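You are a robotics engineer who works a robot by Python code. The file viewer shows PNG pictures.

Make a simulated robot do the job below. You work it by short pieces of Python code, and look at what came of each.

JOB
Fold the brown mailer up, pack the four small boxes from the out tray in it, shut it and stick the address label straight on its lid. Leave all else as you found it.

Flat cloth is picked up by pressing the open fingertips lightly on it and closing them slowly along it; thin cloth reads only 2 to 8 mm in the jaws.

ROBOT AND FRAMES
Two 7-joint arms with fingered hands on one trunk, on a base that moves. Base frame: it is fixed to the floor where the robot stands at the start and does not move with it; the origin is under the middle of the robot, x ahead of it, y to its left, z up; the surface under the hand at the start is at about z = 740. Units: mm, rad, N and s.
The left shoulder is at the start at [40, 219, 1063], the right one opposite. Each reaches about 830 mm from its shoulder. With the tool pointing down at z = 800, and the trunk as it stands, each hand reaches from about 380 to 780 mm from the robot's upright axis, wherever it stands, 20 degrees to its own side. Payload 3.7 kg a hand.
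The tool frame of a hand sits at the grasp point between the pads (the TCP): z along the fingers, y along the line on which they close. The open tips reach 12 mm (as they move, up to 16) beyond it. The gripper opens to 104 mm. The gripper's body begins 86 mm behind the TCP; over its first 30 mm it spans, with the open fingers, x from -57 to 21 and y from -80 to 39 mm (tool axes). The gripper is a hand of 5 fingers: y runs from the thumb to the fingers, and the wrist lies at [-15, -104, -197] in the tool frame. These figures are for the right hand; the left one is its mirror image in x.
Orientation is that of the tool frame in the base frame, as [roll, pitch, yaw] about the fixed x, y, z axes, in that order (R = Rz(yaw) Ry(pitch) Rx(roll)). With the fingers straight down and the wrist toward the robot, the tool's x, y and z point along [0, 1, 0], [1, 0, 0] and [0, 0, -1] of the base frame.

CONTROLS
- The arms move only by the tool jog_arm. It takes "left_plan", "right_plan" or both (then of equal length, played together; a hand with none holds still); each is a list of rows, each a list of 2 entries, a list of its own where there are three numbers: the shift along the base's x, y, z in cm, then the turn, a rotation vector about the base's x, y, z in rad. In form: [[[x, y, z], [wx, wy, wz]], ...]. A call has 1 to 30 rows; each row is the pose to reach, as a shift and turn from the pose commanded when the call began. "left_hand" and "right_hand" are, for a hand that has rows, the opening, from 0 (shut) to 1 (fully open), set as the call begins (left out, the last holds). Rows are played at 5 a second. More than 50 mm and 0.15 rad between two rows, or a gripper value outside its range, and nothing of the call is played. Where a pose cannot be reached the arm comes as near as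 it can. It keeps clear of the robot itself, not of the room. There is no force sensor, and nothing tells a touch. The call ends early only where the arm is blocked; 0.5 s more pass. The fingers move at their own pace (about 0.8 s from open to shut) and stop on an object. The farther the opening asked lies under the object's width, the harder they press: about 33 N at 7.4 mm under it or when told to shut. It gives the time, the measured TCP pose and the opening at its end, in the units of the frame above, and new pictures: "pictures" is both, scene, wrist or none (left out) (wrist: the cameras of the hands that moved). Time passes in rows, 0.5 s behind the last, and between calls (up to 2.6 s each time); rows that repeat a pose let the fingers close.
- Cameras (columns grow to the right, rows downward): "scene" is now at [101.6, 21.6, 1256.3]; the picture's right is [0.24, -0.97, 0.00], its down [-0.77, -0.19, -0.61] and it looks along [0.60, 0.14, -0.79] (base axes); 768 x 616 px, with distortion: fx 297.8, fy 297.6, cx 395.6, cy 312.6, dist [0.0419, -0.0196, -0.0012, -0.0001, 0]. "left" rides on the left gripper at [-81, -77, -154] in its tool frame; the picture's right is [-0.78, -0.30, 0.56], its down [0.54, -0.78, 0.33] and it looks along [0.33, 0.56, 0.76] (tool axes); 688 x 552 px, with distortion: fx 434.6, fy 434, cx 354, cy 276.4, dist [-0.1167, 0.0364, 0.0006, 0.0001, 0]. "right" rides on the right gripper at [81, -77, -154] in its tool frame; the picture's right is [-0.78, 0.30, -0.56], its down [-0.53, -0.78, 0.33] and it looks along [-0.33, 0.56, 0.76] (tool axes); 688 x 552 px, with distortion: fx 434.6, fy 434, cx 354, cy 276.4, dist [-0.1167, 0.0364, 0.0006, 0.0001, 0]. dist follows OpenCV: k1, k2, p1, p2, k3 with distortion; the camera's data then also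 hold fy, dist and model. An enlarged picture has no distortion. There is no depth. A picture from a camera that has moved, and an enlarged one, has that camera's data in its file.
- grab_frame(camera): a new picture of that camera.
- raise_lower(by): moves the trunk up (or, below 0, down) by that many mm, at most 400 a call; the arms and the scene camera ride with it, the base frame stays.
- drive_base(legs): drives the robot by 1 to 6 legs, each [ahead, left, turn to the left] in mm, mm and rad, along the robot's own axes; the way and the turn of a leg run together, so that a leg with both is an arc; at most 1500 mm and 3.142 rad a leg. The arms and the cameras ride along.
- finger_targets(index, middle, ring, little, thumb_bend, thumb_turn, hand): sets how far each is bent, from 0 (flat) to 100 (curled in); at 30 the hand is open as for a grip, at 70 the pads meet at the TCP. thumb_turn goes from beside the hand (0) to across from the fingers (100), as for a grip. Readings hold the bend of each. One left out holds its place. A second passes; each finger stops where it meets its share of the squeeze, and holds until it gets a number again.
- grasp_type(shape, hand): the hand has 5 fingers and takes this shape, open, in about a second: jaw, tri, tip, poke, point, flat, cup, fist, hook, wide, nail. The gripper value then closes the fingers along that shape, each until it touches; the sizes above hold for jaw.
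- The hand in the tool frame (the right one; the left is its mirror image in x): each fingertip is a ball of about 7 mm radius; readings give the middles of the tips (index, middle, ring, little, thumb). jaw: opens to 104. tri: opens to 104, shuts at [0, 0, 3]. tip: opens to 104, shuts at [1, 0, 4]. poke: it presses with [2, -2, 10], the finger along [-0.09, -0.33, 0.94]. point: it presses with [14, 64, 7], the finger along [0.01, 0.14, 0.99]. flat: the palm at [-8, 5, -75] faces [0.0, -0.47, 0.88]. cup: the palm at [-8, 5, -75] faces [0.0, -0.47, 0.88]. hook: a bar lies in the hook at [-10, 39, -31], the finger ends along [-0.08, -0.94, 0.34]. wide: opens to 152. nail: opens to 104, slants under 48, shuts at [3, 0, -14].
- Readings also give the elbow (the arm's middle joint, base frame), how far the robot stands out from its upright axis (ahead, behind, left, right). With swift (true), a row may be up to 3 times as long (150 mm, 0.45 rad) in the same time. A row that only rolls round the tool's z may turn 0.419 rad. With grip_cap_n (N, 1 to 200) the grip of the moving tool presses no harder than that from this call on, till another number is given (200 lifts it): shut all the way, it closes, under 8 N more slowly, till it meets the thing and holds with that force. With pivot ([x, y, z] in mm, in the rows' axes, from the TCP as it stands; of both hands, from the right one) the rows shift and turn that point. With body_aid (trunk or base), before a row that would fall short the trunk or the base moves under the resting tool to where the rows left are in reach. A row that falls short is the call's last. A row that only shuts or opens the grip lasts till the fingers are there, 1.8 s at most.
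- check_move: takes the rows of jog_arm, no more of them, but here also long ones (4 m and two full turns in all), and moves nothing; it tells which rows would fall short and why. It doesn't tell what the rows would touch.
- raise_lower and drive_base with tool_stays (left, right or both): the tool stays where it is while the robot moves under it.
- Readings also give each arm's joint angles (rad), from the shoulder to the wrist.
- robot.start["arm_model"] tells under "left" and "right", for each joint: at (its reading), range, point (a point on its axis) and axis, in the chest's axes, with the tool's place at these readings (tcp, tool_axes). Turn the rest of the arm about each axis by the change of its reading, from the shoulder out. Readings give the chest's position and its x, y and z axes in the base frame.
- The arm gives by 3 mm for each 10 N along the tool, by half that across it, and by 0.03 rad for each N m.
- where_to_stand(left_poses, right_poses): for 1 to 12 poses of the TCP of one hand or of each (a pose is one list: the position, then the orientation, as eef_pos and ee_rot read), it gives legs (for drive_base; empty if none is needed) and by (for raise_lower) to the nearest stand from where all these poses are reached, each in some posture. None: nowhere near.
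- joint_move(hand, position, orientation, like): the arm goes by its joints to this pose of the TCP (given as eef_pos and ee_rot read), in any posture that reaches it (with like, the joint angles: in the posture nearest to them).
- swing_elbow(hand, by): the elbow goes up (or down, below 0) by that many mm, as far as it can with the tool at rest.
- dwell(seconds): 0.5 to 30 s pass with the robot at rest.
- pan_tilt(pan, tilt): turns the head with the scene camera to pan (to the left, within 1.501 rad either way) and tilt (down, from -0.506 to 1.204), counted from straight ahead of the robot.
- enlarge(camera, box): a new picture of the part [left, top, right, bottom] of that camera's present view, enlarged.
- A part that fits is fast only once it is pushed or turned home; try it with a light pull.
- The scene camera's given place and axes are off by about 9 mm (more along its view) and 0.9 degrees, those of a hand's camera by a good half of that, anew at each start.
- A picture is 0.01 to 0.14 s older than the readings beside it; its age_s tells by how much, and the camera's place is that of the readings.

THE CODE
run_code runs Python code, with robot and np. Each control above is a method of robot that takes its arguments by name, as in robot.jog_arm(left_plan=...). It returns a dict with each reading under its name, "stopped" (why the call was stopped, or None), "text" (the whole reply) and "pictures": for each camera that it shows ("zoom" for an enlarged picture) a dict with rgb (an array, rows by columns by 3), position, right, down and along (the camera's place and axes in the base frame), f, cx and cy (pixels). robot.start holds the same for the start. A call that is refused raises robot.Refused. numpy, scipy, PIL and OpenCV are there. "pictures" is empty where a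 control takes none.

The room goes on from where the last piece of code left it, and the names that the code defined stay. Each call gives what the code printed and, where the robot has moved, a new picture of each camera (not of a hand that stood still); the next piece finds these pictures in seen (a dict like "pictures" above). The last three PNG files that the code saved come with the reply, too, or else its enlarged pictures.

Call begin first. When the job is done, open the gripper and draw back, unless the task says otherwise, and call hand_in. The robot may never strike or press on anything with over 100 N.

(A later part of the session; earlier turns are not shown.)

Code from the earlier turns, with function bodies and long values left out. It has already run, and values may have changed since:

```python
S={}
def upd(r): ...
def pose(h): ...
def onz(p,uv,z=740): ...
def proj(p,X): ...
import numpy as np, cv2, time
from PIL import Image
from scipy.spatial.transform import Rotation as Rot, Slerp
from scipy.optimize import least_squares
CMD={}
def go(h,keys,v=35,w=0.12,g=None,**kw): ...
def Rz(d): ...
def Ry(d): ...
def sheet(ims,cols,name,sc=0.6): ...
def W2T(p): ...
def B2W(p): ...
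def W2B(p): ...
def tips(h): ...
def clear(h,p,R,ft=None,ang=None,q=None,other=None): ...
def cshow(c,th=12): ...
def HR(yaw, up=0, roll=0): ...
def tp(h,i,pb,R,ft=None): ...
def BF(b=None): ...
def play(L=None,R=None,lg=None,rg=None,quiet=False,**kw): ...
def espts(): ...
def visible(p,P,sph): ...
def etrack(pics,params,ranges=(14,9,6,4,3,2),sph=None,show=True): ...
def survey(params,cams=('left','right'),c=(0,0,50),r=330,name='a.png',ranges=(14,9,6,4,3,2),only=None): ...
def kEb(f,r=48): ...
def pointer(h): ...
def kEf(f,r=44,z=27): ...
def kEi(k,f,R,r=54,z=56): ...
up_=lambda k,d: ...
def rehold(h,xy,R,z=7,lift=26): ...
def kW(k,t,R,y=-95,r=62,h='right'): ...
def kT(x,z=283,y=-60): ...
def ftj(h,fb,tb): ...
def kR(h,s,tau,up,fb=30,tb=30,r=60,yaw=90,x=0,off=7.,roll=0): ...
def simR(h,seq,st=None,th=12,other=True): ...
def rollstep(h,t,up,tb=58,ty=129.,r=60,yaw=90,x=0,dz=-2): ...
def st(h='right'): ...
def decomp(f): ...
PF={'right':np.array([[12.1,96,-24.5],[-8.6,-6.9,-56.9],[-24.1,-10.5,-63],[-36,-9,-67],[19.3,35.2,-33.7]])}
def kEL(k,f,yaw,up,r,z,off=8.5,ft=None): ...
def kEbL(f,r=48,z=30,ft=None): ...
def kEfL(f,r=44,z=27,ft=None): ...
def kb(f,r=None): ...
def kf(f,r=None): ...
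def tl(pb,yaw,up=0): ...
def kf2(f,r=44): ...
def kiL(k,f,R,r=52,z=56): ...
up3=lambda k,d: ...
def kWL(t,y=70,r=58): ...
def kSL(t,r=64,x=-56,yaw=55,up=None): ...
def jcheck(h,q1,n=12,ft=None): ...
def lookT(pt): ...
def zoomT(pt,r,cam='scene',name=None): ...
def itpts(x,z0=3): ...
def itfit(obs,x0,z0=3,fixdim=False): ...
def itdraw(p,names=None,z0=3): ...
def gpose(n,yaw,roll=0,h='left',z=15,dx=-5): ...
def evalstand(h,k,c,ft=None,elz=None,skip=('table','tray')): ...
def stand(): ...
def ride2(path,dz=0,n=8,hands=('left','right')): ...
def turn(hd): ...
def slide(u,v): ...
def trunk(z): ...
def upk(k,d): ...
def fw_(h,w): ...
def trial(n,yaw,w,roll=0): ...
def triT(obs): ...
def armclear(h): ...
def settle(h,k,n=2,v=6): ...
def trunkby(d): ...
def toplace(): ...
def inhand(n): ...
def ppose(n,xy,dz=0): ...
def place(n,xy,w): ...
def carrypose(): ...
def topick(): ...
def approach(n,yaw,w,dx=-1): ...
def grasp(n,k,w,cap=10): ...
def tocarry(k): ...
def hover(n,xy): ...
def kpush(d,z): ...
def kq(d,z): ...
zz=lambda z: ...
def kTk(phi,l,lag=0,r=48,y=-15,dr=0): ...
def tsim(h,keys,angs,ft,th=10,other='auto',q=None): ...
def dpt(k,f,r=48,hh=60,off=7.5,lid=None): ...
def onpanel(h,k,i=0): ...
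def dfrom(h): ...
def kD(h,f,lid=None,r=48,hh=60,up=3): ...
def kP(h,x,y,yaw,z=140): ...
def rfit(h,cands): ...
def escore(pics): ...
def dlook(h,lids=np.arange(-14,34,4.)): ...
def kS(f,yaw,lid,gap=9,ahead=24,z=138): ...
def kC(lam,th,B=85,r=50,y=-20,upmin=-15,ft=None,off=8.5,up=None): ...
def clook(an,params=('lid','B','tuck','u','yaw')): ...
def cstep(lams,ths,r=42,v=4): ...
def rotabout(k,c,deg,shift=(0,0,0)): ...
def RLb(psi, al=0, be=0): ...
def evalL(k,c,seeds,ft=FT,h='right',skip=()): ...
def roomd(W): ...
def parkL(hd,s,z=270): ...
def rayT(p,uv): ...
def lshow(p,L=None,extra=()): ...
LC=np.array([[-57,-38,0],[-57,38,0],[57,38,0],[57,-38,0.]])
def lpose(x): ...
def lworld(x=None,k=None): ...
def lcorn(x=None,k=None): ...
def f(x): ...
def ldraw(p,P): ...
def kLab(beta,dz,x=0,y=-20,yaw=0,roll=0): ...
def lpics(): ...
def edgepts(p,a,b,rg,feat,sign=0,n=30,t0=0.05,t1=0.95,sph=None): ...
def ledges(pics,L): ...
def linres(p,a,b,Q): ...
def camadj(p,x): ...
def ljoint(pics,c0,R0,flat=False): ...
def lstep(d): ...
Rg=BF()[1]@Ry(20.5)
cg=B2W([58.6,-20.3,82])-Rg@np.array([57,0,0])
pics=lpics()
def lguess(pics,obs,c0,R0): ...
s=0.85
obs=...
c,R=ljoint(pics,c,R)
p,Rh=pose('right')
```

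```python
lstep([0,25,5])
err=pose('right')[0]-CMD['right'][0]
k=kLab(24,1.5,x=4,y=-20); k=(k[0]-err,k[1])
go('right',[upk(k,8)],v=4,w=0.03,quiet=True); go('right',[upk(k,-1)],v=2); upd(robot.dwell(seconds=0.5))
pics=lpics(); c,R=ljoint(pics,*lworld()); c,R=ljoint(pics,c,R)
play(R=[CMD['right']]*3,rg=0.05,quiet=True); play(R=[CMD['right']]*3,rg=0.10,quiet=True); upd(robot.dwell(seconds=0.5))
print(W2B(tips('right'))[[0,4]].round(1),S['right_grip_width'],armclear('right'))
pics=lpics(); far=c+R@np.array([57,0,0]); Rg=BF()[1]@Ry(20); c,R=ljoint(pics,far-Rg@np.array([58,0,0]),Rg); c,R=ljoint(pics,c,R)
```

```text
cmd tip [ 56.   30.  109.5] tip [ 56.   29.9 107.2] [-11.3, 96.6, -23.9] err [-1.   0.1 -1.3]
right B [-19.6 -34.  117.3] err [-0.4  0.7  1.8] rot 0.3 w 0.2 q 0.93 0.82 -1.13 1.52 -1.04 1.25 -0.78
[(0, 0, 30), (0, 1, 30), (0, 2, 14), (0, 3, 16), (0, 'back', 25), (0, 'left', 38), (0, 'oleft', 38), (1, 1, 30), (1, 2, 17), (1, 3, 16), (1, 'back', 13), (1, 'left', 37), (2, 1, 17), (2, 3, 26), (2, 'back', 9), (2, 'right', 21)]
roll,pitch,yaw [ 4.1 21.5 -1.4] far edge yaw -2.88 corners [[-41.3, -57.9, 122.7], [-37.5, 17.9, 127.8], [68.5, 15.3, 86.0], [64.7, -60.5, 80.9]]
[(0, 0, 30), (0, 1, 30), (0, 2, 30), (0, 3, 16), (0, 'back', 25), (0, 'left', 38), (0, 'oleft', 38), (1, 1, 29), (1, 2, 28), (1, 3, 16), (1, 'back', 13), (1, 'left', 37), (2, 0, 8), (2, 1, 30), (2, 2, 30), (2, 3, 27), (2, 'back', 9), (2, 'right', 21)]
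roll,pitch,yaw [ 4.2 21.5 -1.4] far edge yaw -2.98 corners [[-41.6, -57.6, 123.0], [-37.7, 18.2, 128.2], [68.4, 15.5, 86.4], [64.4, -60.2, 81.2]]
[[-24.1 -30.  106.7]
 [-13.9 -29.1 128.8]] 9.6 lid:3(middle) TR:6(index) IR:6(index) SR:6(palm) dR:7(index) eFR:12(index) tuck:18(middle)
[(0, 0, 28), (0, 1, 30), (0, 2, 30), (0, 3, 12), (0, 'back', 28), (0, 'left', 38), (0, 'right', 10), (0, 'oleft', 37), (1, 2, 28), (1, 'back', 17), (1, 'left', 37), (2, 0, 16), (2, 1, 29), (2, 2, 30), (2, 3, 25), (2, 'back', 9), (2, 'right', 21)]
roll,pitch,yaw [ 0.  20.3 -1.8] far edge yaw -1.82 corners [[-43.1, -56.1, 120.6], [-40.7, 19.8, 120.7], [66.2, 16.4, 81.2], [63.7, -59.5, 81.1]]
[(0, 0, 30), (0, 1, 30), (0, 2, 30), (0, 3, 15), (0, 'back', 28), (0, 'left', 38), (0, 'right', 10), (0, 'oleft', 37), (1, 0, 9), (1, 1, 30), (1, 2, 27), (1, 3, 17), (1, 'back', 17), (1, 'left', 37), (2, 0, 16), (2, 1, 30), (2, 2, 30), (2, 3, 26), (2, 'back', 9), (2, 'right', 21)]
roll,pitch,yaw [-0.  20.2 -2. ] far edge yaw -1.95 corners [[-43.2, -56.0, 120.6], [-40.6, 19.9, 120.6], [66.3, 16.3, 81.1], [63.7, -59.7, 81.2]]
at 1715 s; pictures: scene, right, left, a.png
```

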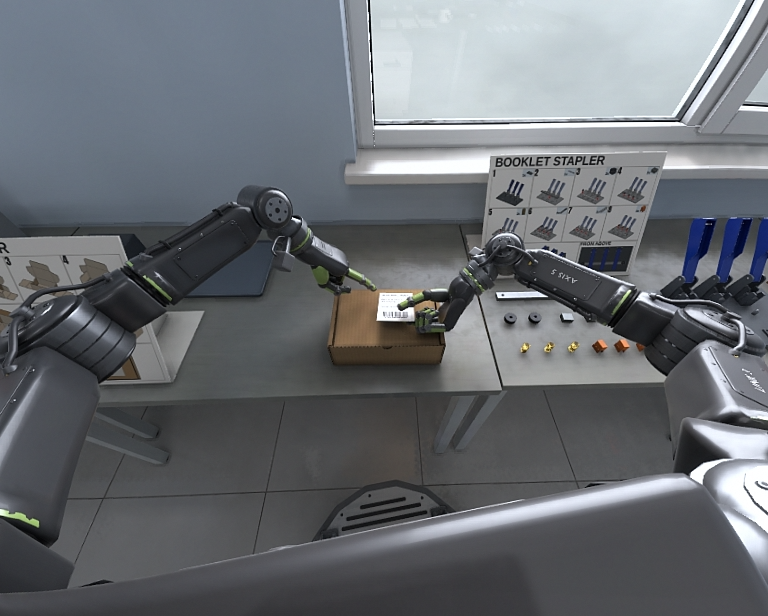

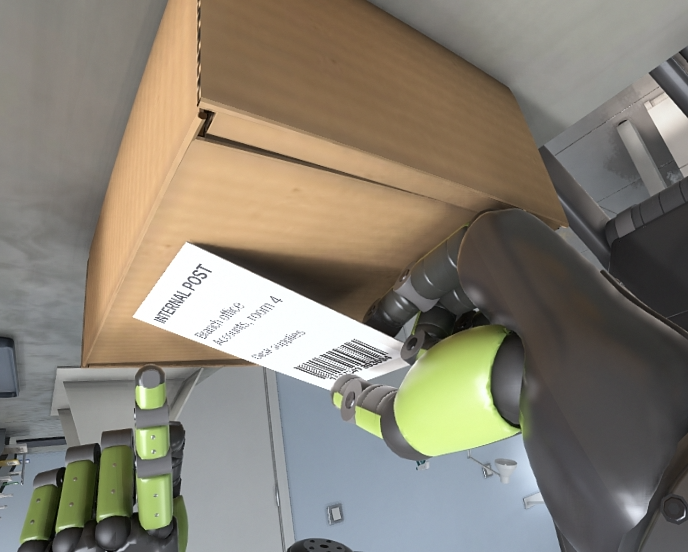

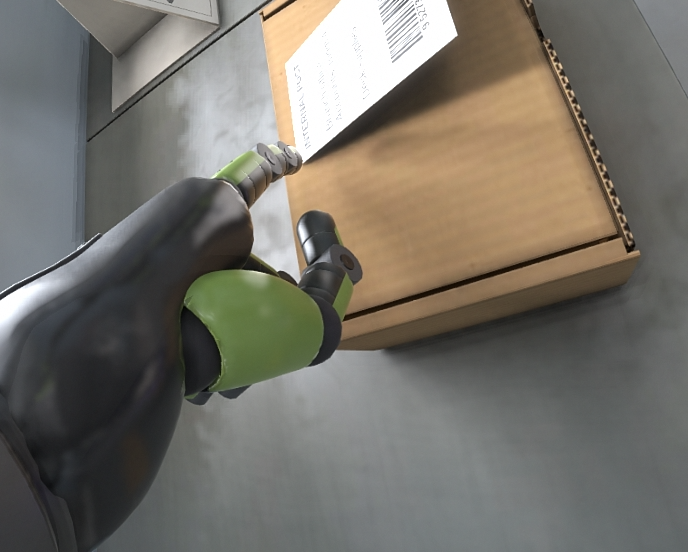

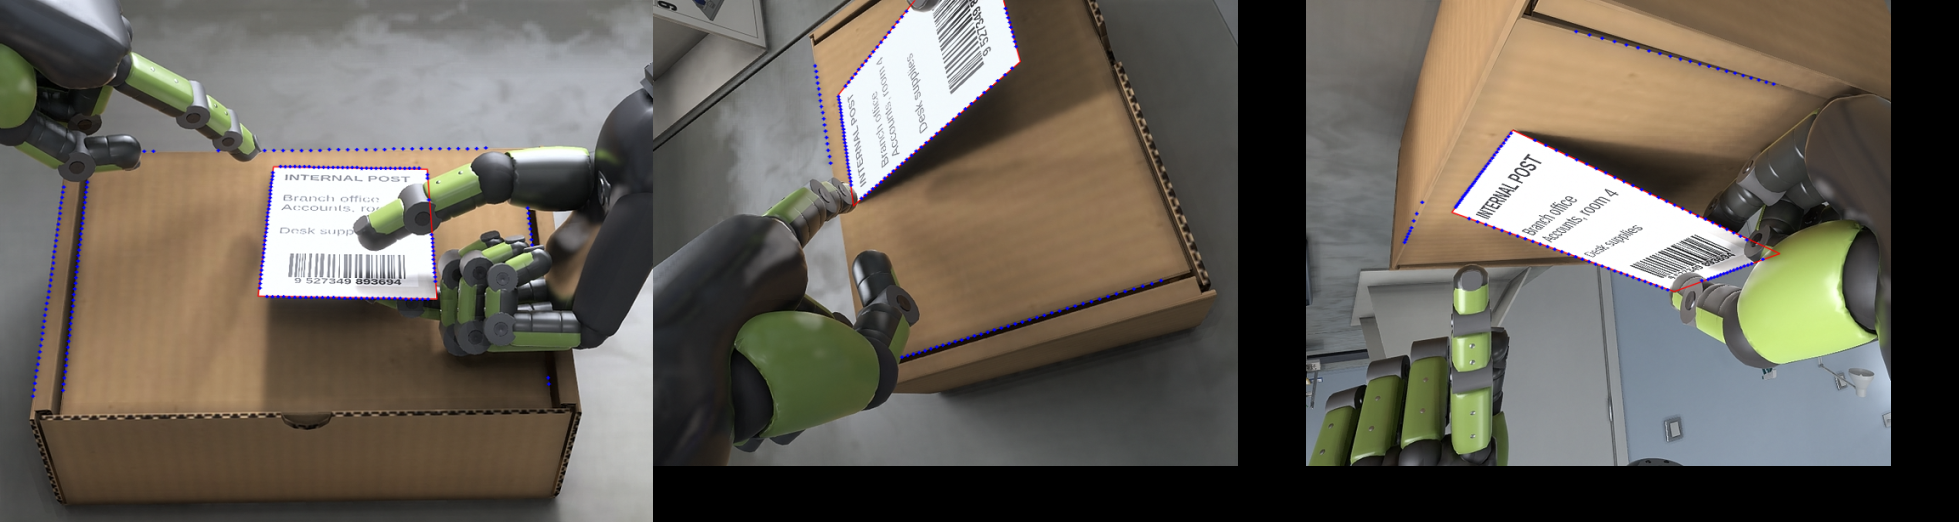

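```python
def rstep(d,v=1.5):
    go('right',[(CMD['right'][0]+BF()[1]@np.array(d,float),CMD['right'][1])],v=v,quiet=True); upd(robot.dwell(seconds=0.5)); print('index',W2B(tips('right'))[0].round(1))
def lmeas(n=2):
    global c,R,pics
    pics=lpics()
    import io,contextlib
    for i in range(n):
        b=io.StringIO()
        with contextlib.redirect_stdout(b): c,R=ljoint(pics,c,R)
    print(b.getvalue().split('\n')[1])
rstep([-3,-3,0.5]); c=c+BF()[1]@np.array([-2,-1.5,0]); lmeas(3)
```

```text
index [-26.4 -33.3 107.2]
roll,pitch,yaw [ 0.1 19.4  0. ] far edge yaw -0.01 corners [[-45.4, -60.2, 120.1], [-45.4, 15.8, 120.3], [62.1, 15.8, 82.3], [62.1, -60.2, 82.2]]
at 1717 s; pictures: scene, right, a.png
```

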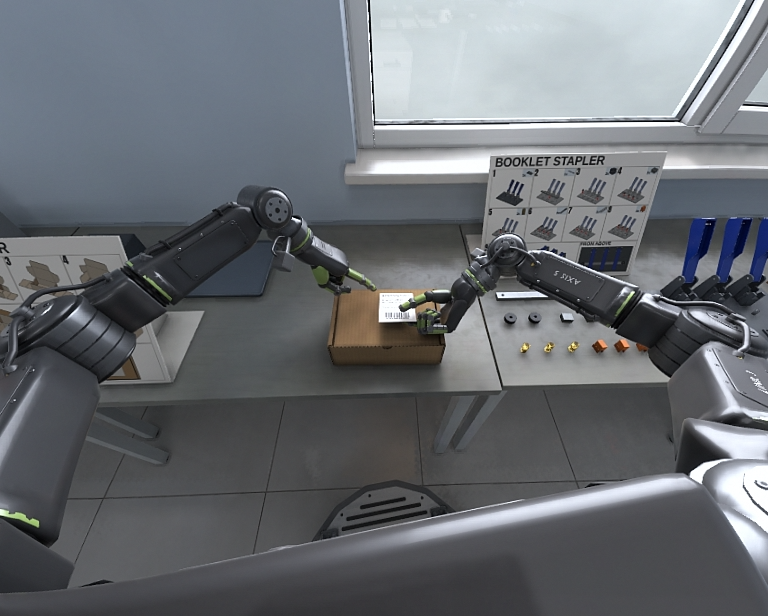

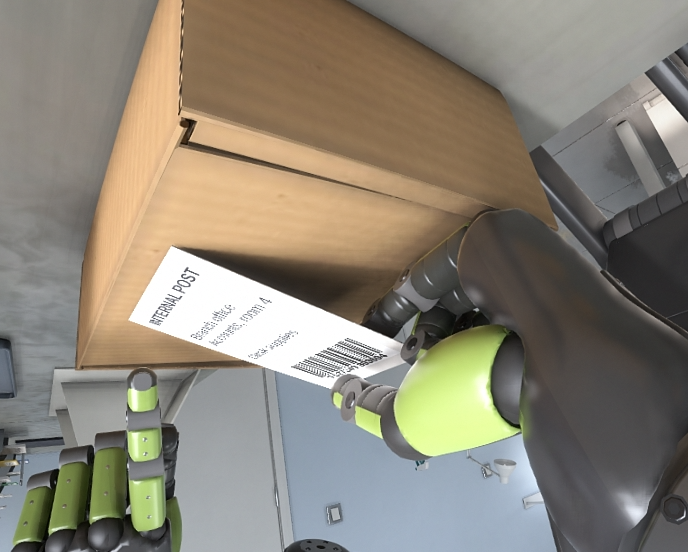

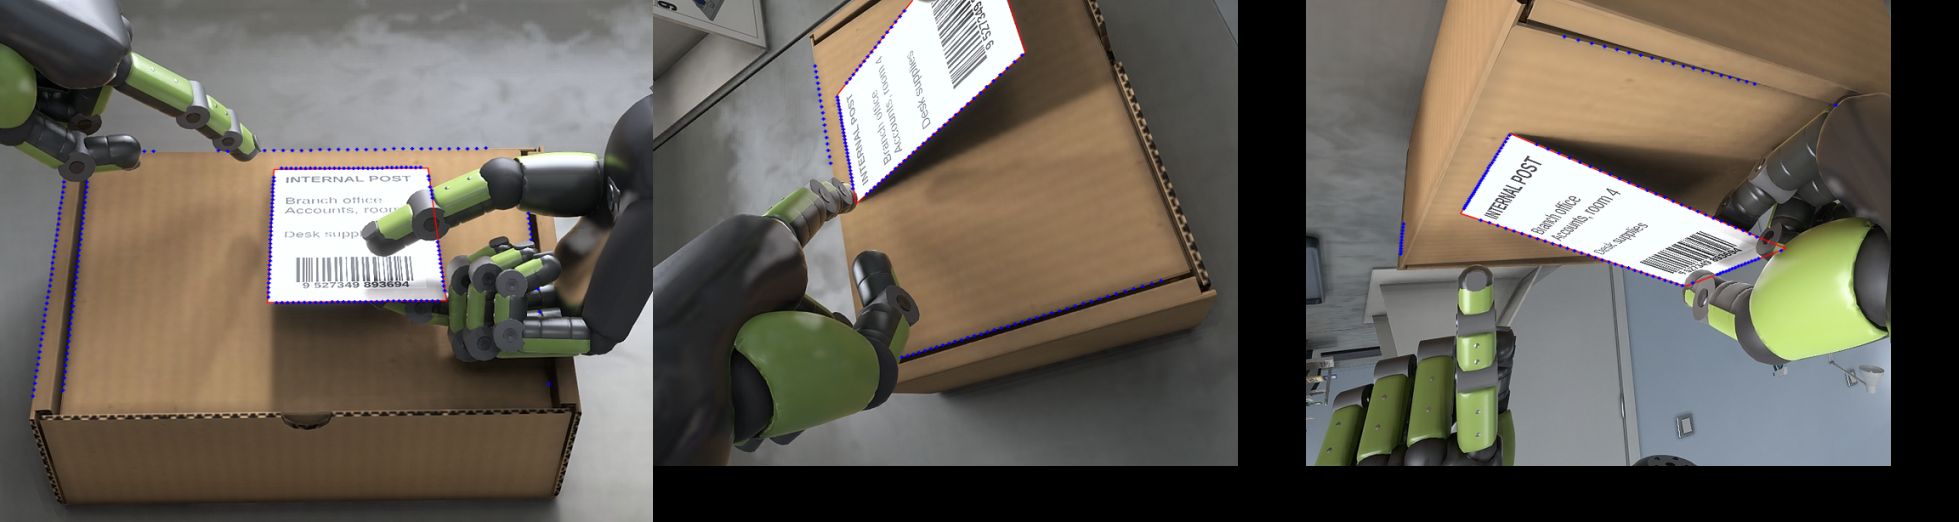

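```python
def farpx():
    p=pics[0]; blue=cv2.GaussianBlur(p['rgb'][...,2].astype('f4'),(0,0),0.8); L=LC@R.T+c; Q=edgepts(p,L[2],L[3],12,blue)
    P=W2B(np.array([np.array(onz(p,q,B2W([0,0,81.5])[2])).reshape(-1)[:3] for q in Q])); a=np.polyfit(P[:,1],P[:,0],1); return 'far edge x %.1f yaw %.2f'%(np.polyval(a,-22),-np.degrees(a[0]))
print(farpx())
rstep([-6,0,1]); lmeas(3); print(farpx(),armclear('right'))
```

```text
far edge x 64.7 yaw -0.25
index [-32.8 -33.7 107.1]
roll,pitch,yaw [-0.  19.3  0.5] far edge yaw 0.52 corners [[-45.4, -61.2, 119.9], [-46.1, 14.8, 119.8], [61.5, 15.7, 82.1], [62.2, -60.3, 82.2]]
far edge x 64.1 yaw 0.55 lid:4(middle) TR:6(index) IR:6(index) SR:6(index) dR:7(index) tuck:11(middle) eFR:11(index) F:15(middle)
at 1718 s; pictures: scene, right, a.png
```

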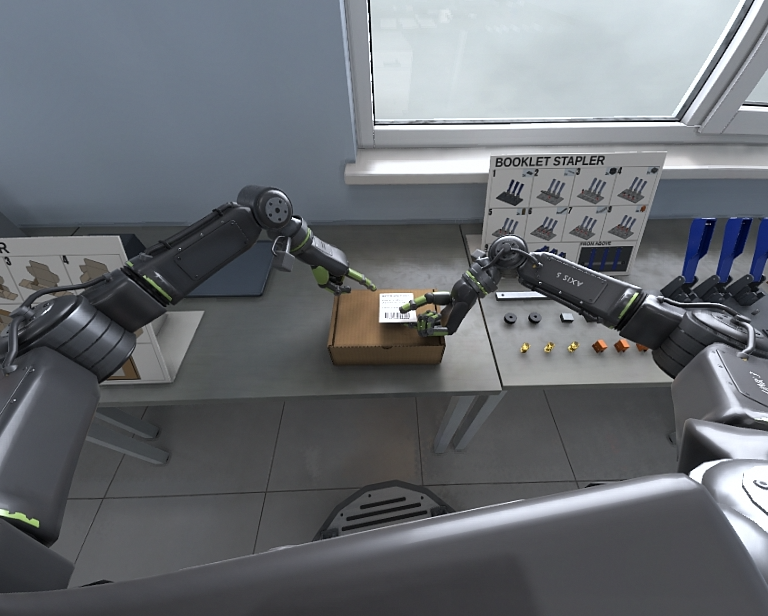

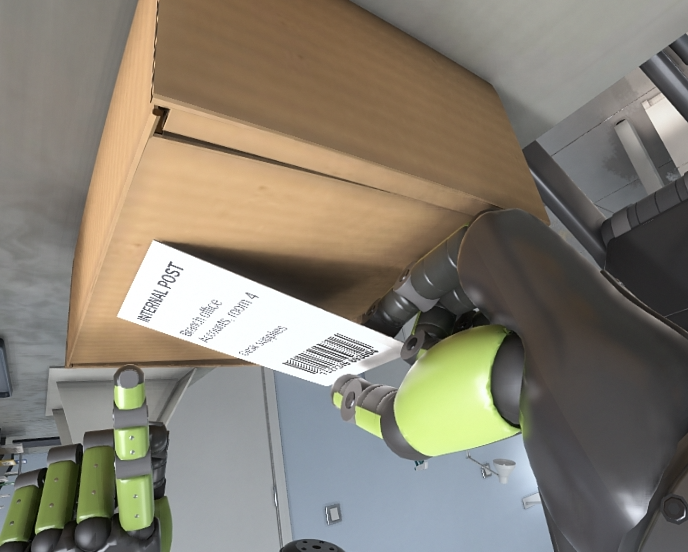

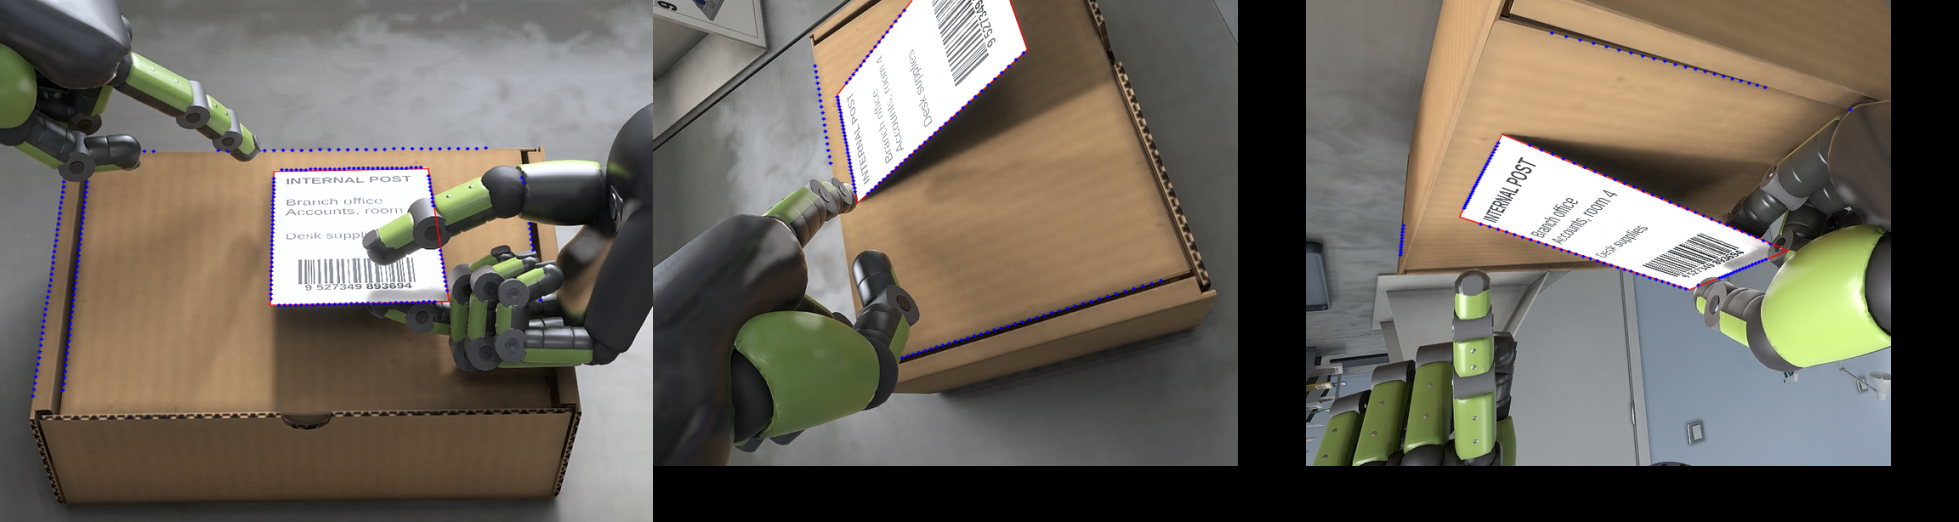

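```python
rstep([-7,1.5,0]); lmeas(3); print(farpx(),armclear('right'))
```

```text
index [-41.  -31.4 107. ]
roll,pitch,yaw [-0.  17.7 -0.4] far edge yaw -0.35 corners [[-44.8, -59.4, 114.1], [-44.4, 16.6, 114.1], [64.2, 15.9, 79.4], [63.8, -60.1, 79.5]]
far edge x 63.0 yaw -0.17 lid:4(middle) tuck:6(middle) IR:6(index) TR:6(index) SR:6(index) dR:7(index) F:9(middle) eFR:11(index)
at 1720 s; pictures: scene, right, a.png
```

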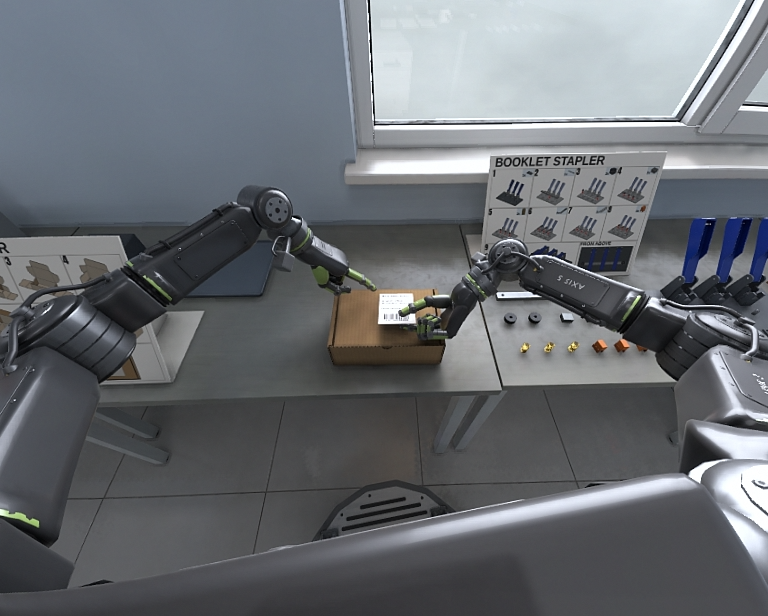

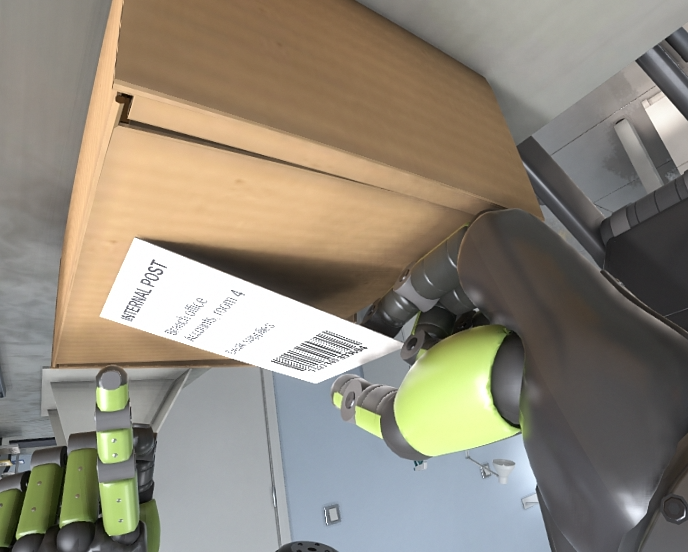

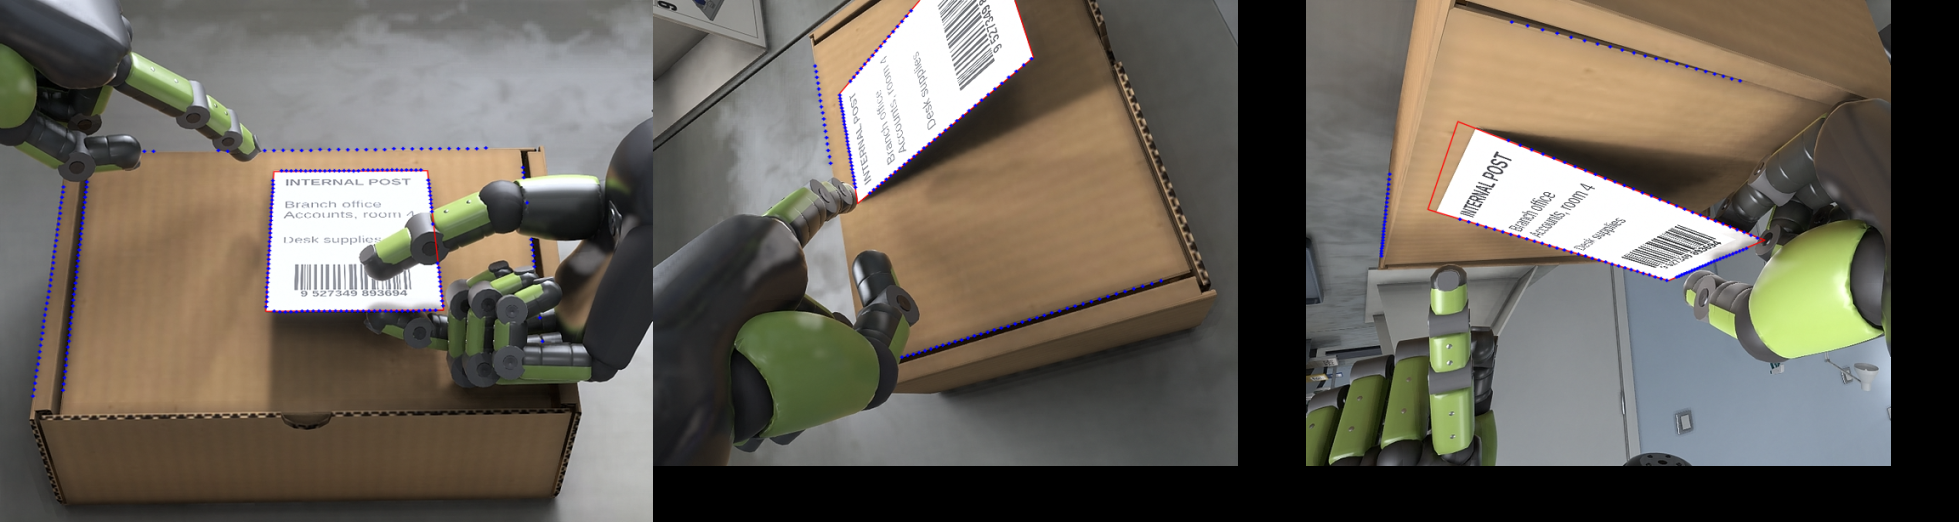

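```python
rstep([-12,0,0],v=1.2); rstep([-16,0,2],v=3)
R=BF()[1]@Ry(0); c=B2W([6,-22,81]); pics=lpics()
sheet([ldraw(p,LC@R.T+c) for p in pics],3,'a.png',sc=0.85)
```

```text
index [-51.6 -30.3 108.2]
index [-67.8 -31.2 111. ]
at 1725 s; pictures: scene, right, a.png
```

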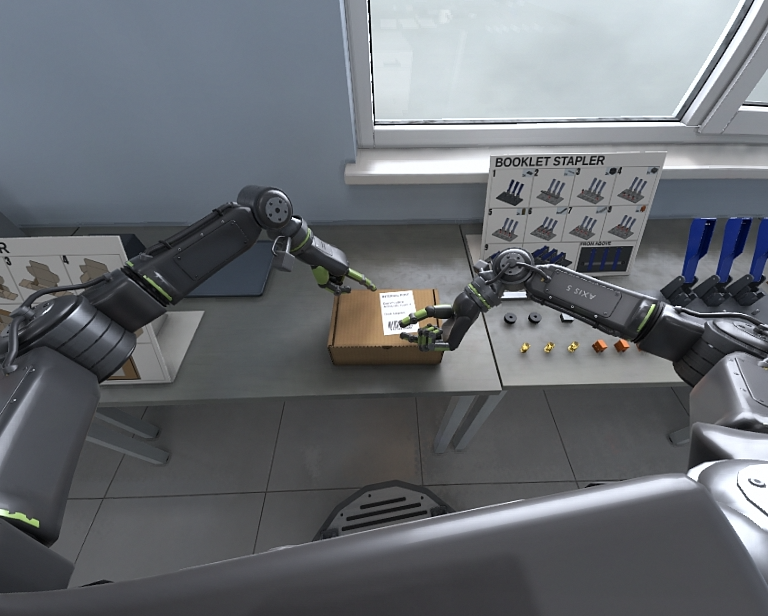

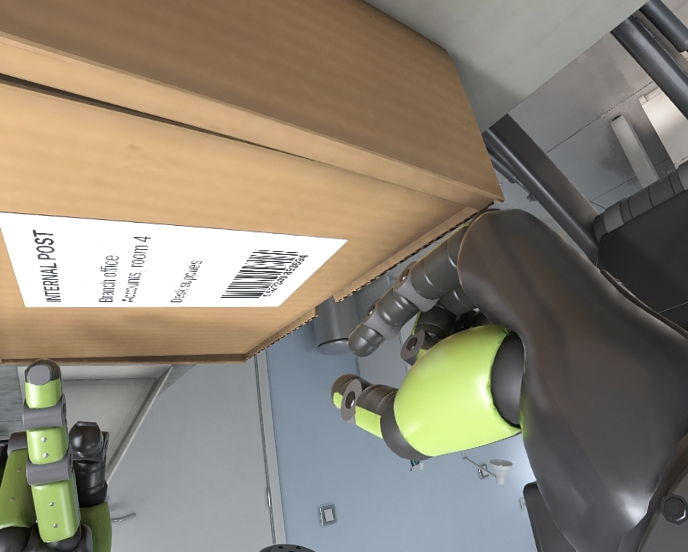

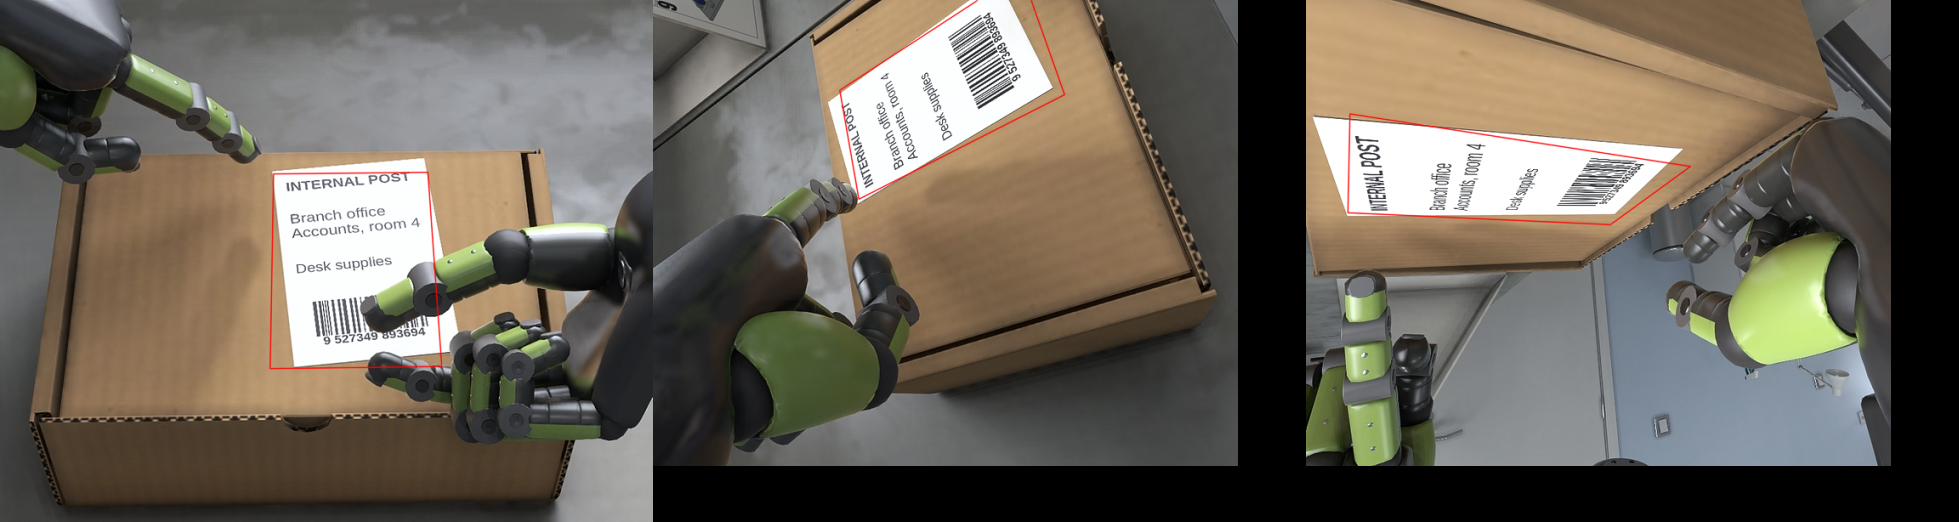

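```python
z1=zoomT(W2T(B2W([-40,-66,81])),18,'right',None)
go('right',[(CMD['right'][0]+BF()[1]@np.array([-10,0,25.]),CMD['right'][1]),(CMD['right'][0]+BF()[1]@np.array([0,-130,60.]),CMD['right'][1])],v=15)
lstep([0,30,15]); upd(robot.dwell(seconds=0.5))
R=BF()[1]@Rz(5.5); c=B2W([10,-27,81])
def lflat(cams=(0,1),n=3):
    global c,R,pics
    ct=W2T(B2W([0,-10,81])); pics=[zoomT(ct,150,('scene','left','right')[i],None) for i in cams]
    import io,contextlib
    for i in range(n):
        b=io.StringIO()
        with contextlib.redirect_stdout(b): c,R=ljoint(pics,c,R,flat=True)
    print(b.getvalue().split('\n')[1])
lflat((0,1)); Image.fromarray(z1['rgb']).save('b.png')
```

```text
right B [ -64.  -165.1  179. ] err [-0.8  1.   0. ] rot 0.3 w 9.6 q 0.85 1.23 -1.00 1.71 -0.85 1.40 -0.89
cmd tip [ 56.   60.  124.5] tip [ 56.3  60.4 123.3] [-11.3, 96.6, -23.9] err [-0.7  0.6 -0.2]
roll,pitch,yaw [ 0.  -0.9  5.7] far edge yaw 5.69 corners [[-41.5, -70.3, 79.7], [-49.0, 5.3, 79.7], [64.4, 16.6, 81.4], [71.9, -59.0, 81.4]]
at 1731 s; pictures: scene, right, left, a.png, b.png
```

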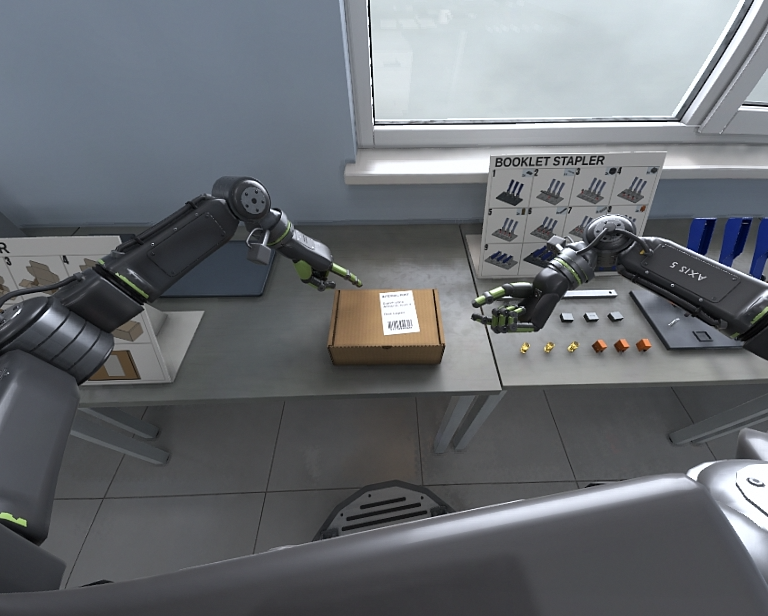

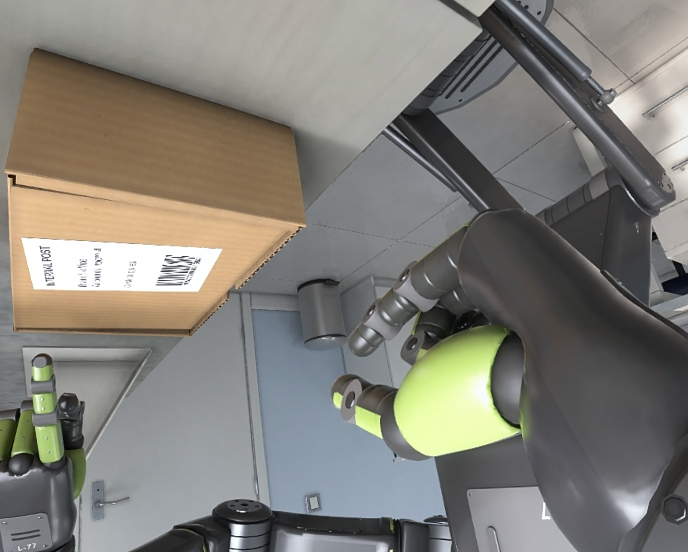

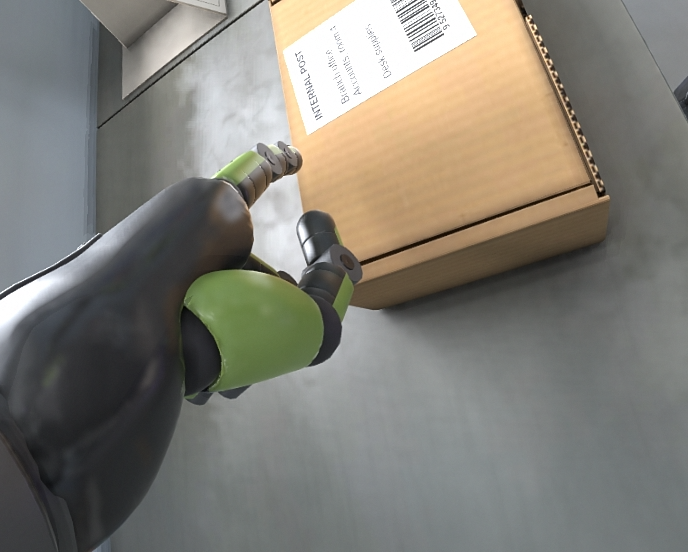

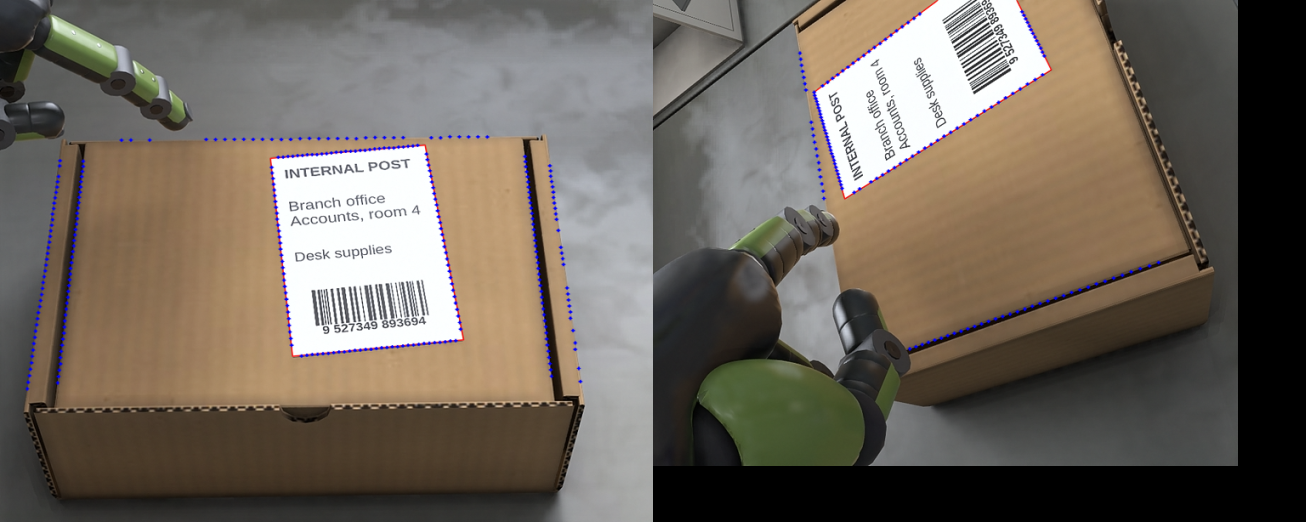

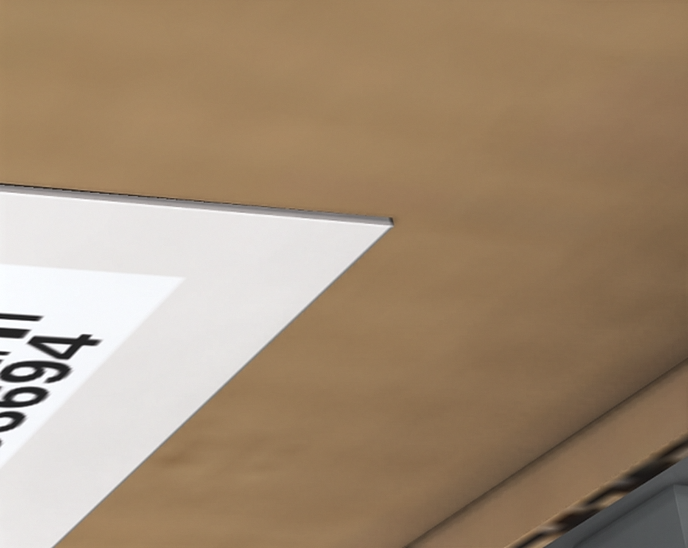

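```python
RN=HR(-80,-15)
keys=[tp('left',0,[0,-20,125],RN,PF['left']),tp('left',0,[-33,-80,105],RN,PF['left']),tp('left',0,[-33,-80,92],RN,PF['left'])]
tsim('left',keys,None,PF['left'],th=15)
go('left',keys[:2],v=15); go('left',keys[2:],v=4); ims=[]
for i in range(4):
    lstep([0,0,-1.7]); ims.append(zoomT(W2T(B2W([-33,-78,84])),22,'right',None)['rgb'])
sheet(ims,4,'a.png',sc=0.65)
```

```text
0 e0 m0.64 1.3 0.3 -1.3 1.4 1.5 -1.4 -0.5 | 
1 e0 m0.65 1.2 0.3 -1.4 1.5 1.4 -1.3 -0.4 | 
2 e0 m0.65 1.2 0.3 -1.4 1.5 1.4 -1.3 -0.4 | lid:4(index)
left B [-38.5  21.2 103.6] err [-0.2  1.6 -2.6] rot 0.2 w 46.3 q 1.24 0.25 -1.35 1.51 1.37 -1.31 -0.35
left B [-38.1  20.7  91.7] err [ 0.2  1.  -1.5] rot 0.2 w 46.3 q 1.22 0.25 -1.36 1.50 1.36 -1.30 -0.36
cmd tip [-33.  -80.   90.3] tip [-33.2 -80.4  88.2] [-11.3, 96.6, -23.9] err [-0.9 -0.1 -1.1]
cmd tip [-33.  -80.   88.6] tip [-32.5 -80.8  86.8] [-11.3, 96.6, -23.9] err [-0.1 -0.5 -0.8]
cmd tip [-33.  -80.   86.9] tip [-33.5 -80.7  84.3] [-11.3, 96.6, -23.9] err [-1.1 -0.4 -1.6]
cmd tip [-33.  -80.   85.2] tip [-34.9 -80.1  84.4] [-12.6, 96.6, -24.7] err [-1.3  0.6 -0.8]
at 1738 s; pictures: scene, left, a.png
```

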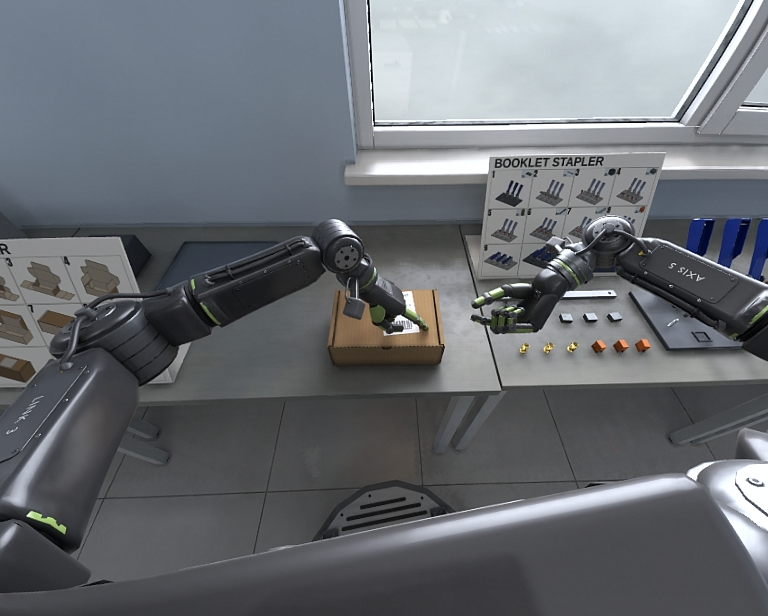

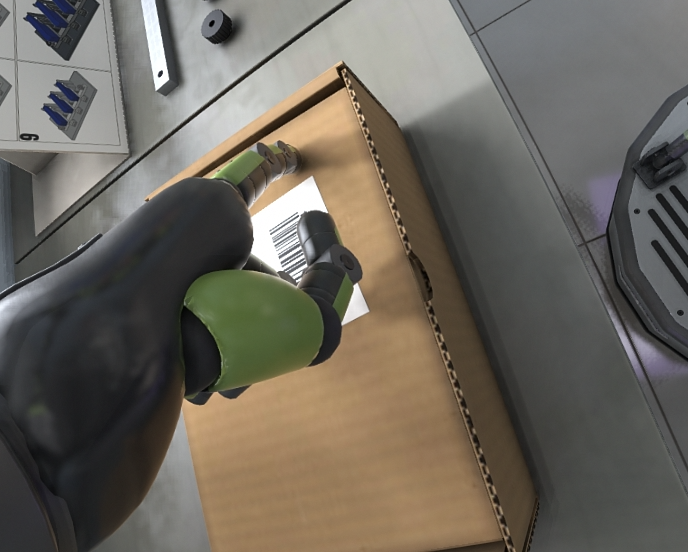

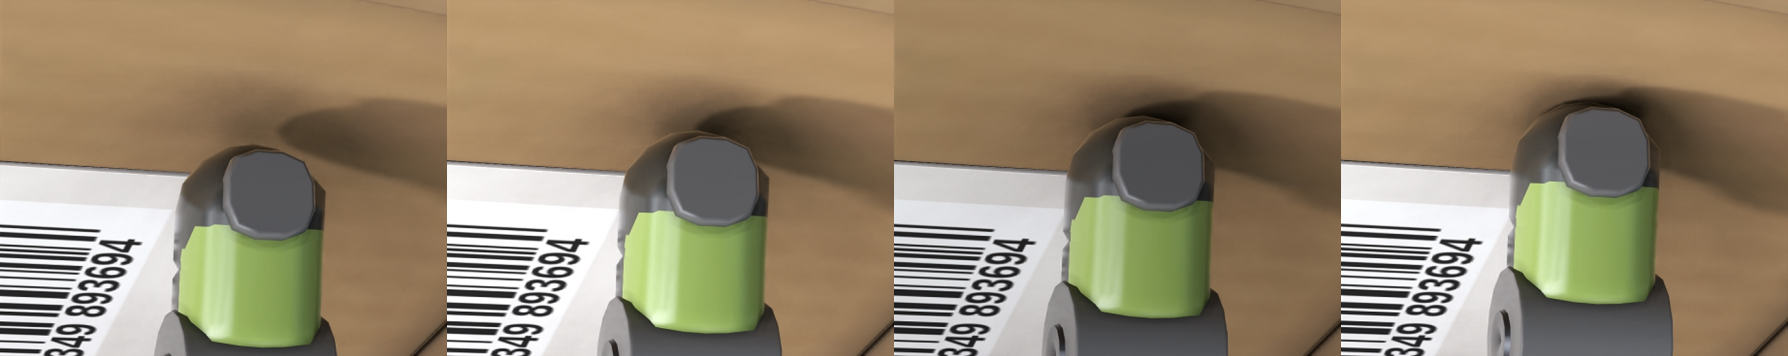

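```python
lstep([0,0,-0.5]); ims=[]
def rz(): return zoomT(W2T(B2W([-20,-55,81])),50,'right',None)['rgb']
ims.append(rz())
for d in (6,3,3):
    go('left',[(CMD['left'][0]+BF()[1]@np.array([0,d,0.]),CMD['left'][1])],v=1.2,quiet=True); print(W2B(tips('left'))[0].round(1)); ims.append(rz())
sheet(ims,2,'a.png',sc=0.9)
```

```text
cmd tip [-33.  -80.   84.7] tip [-34.7 -80.   84.5] [-12.6, 96.6, -24.7] err [-1.3  0.7 -0.4]
[-35.1 -74.9  84.1]
[-33.4 -72.4  84.2]
[-32.1 -71.9  84.5]
at 1743 s; pictures: scene, left, a.png
```

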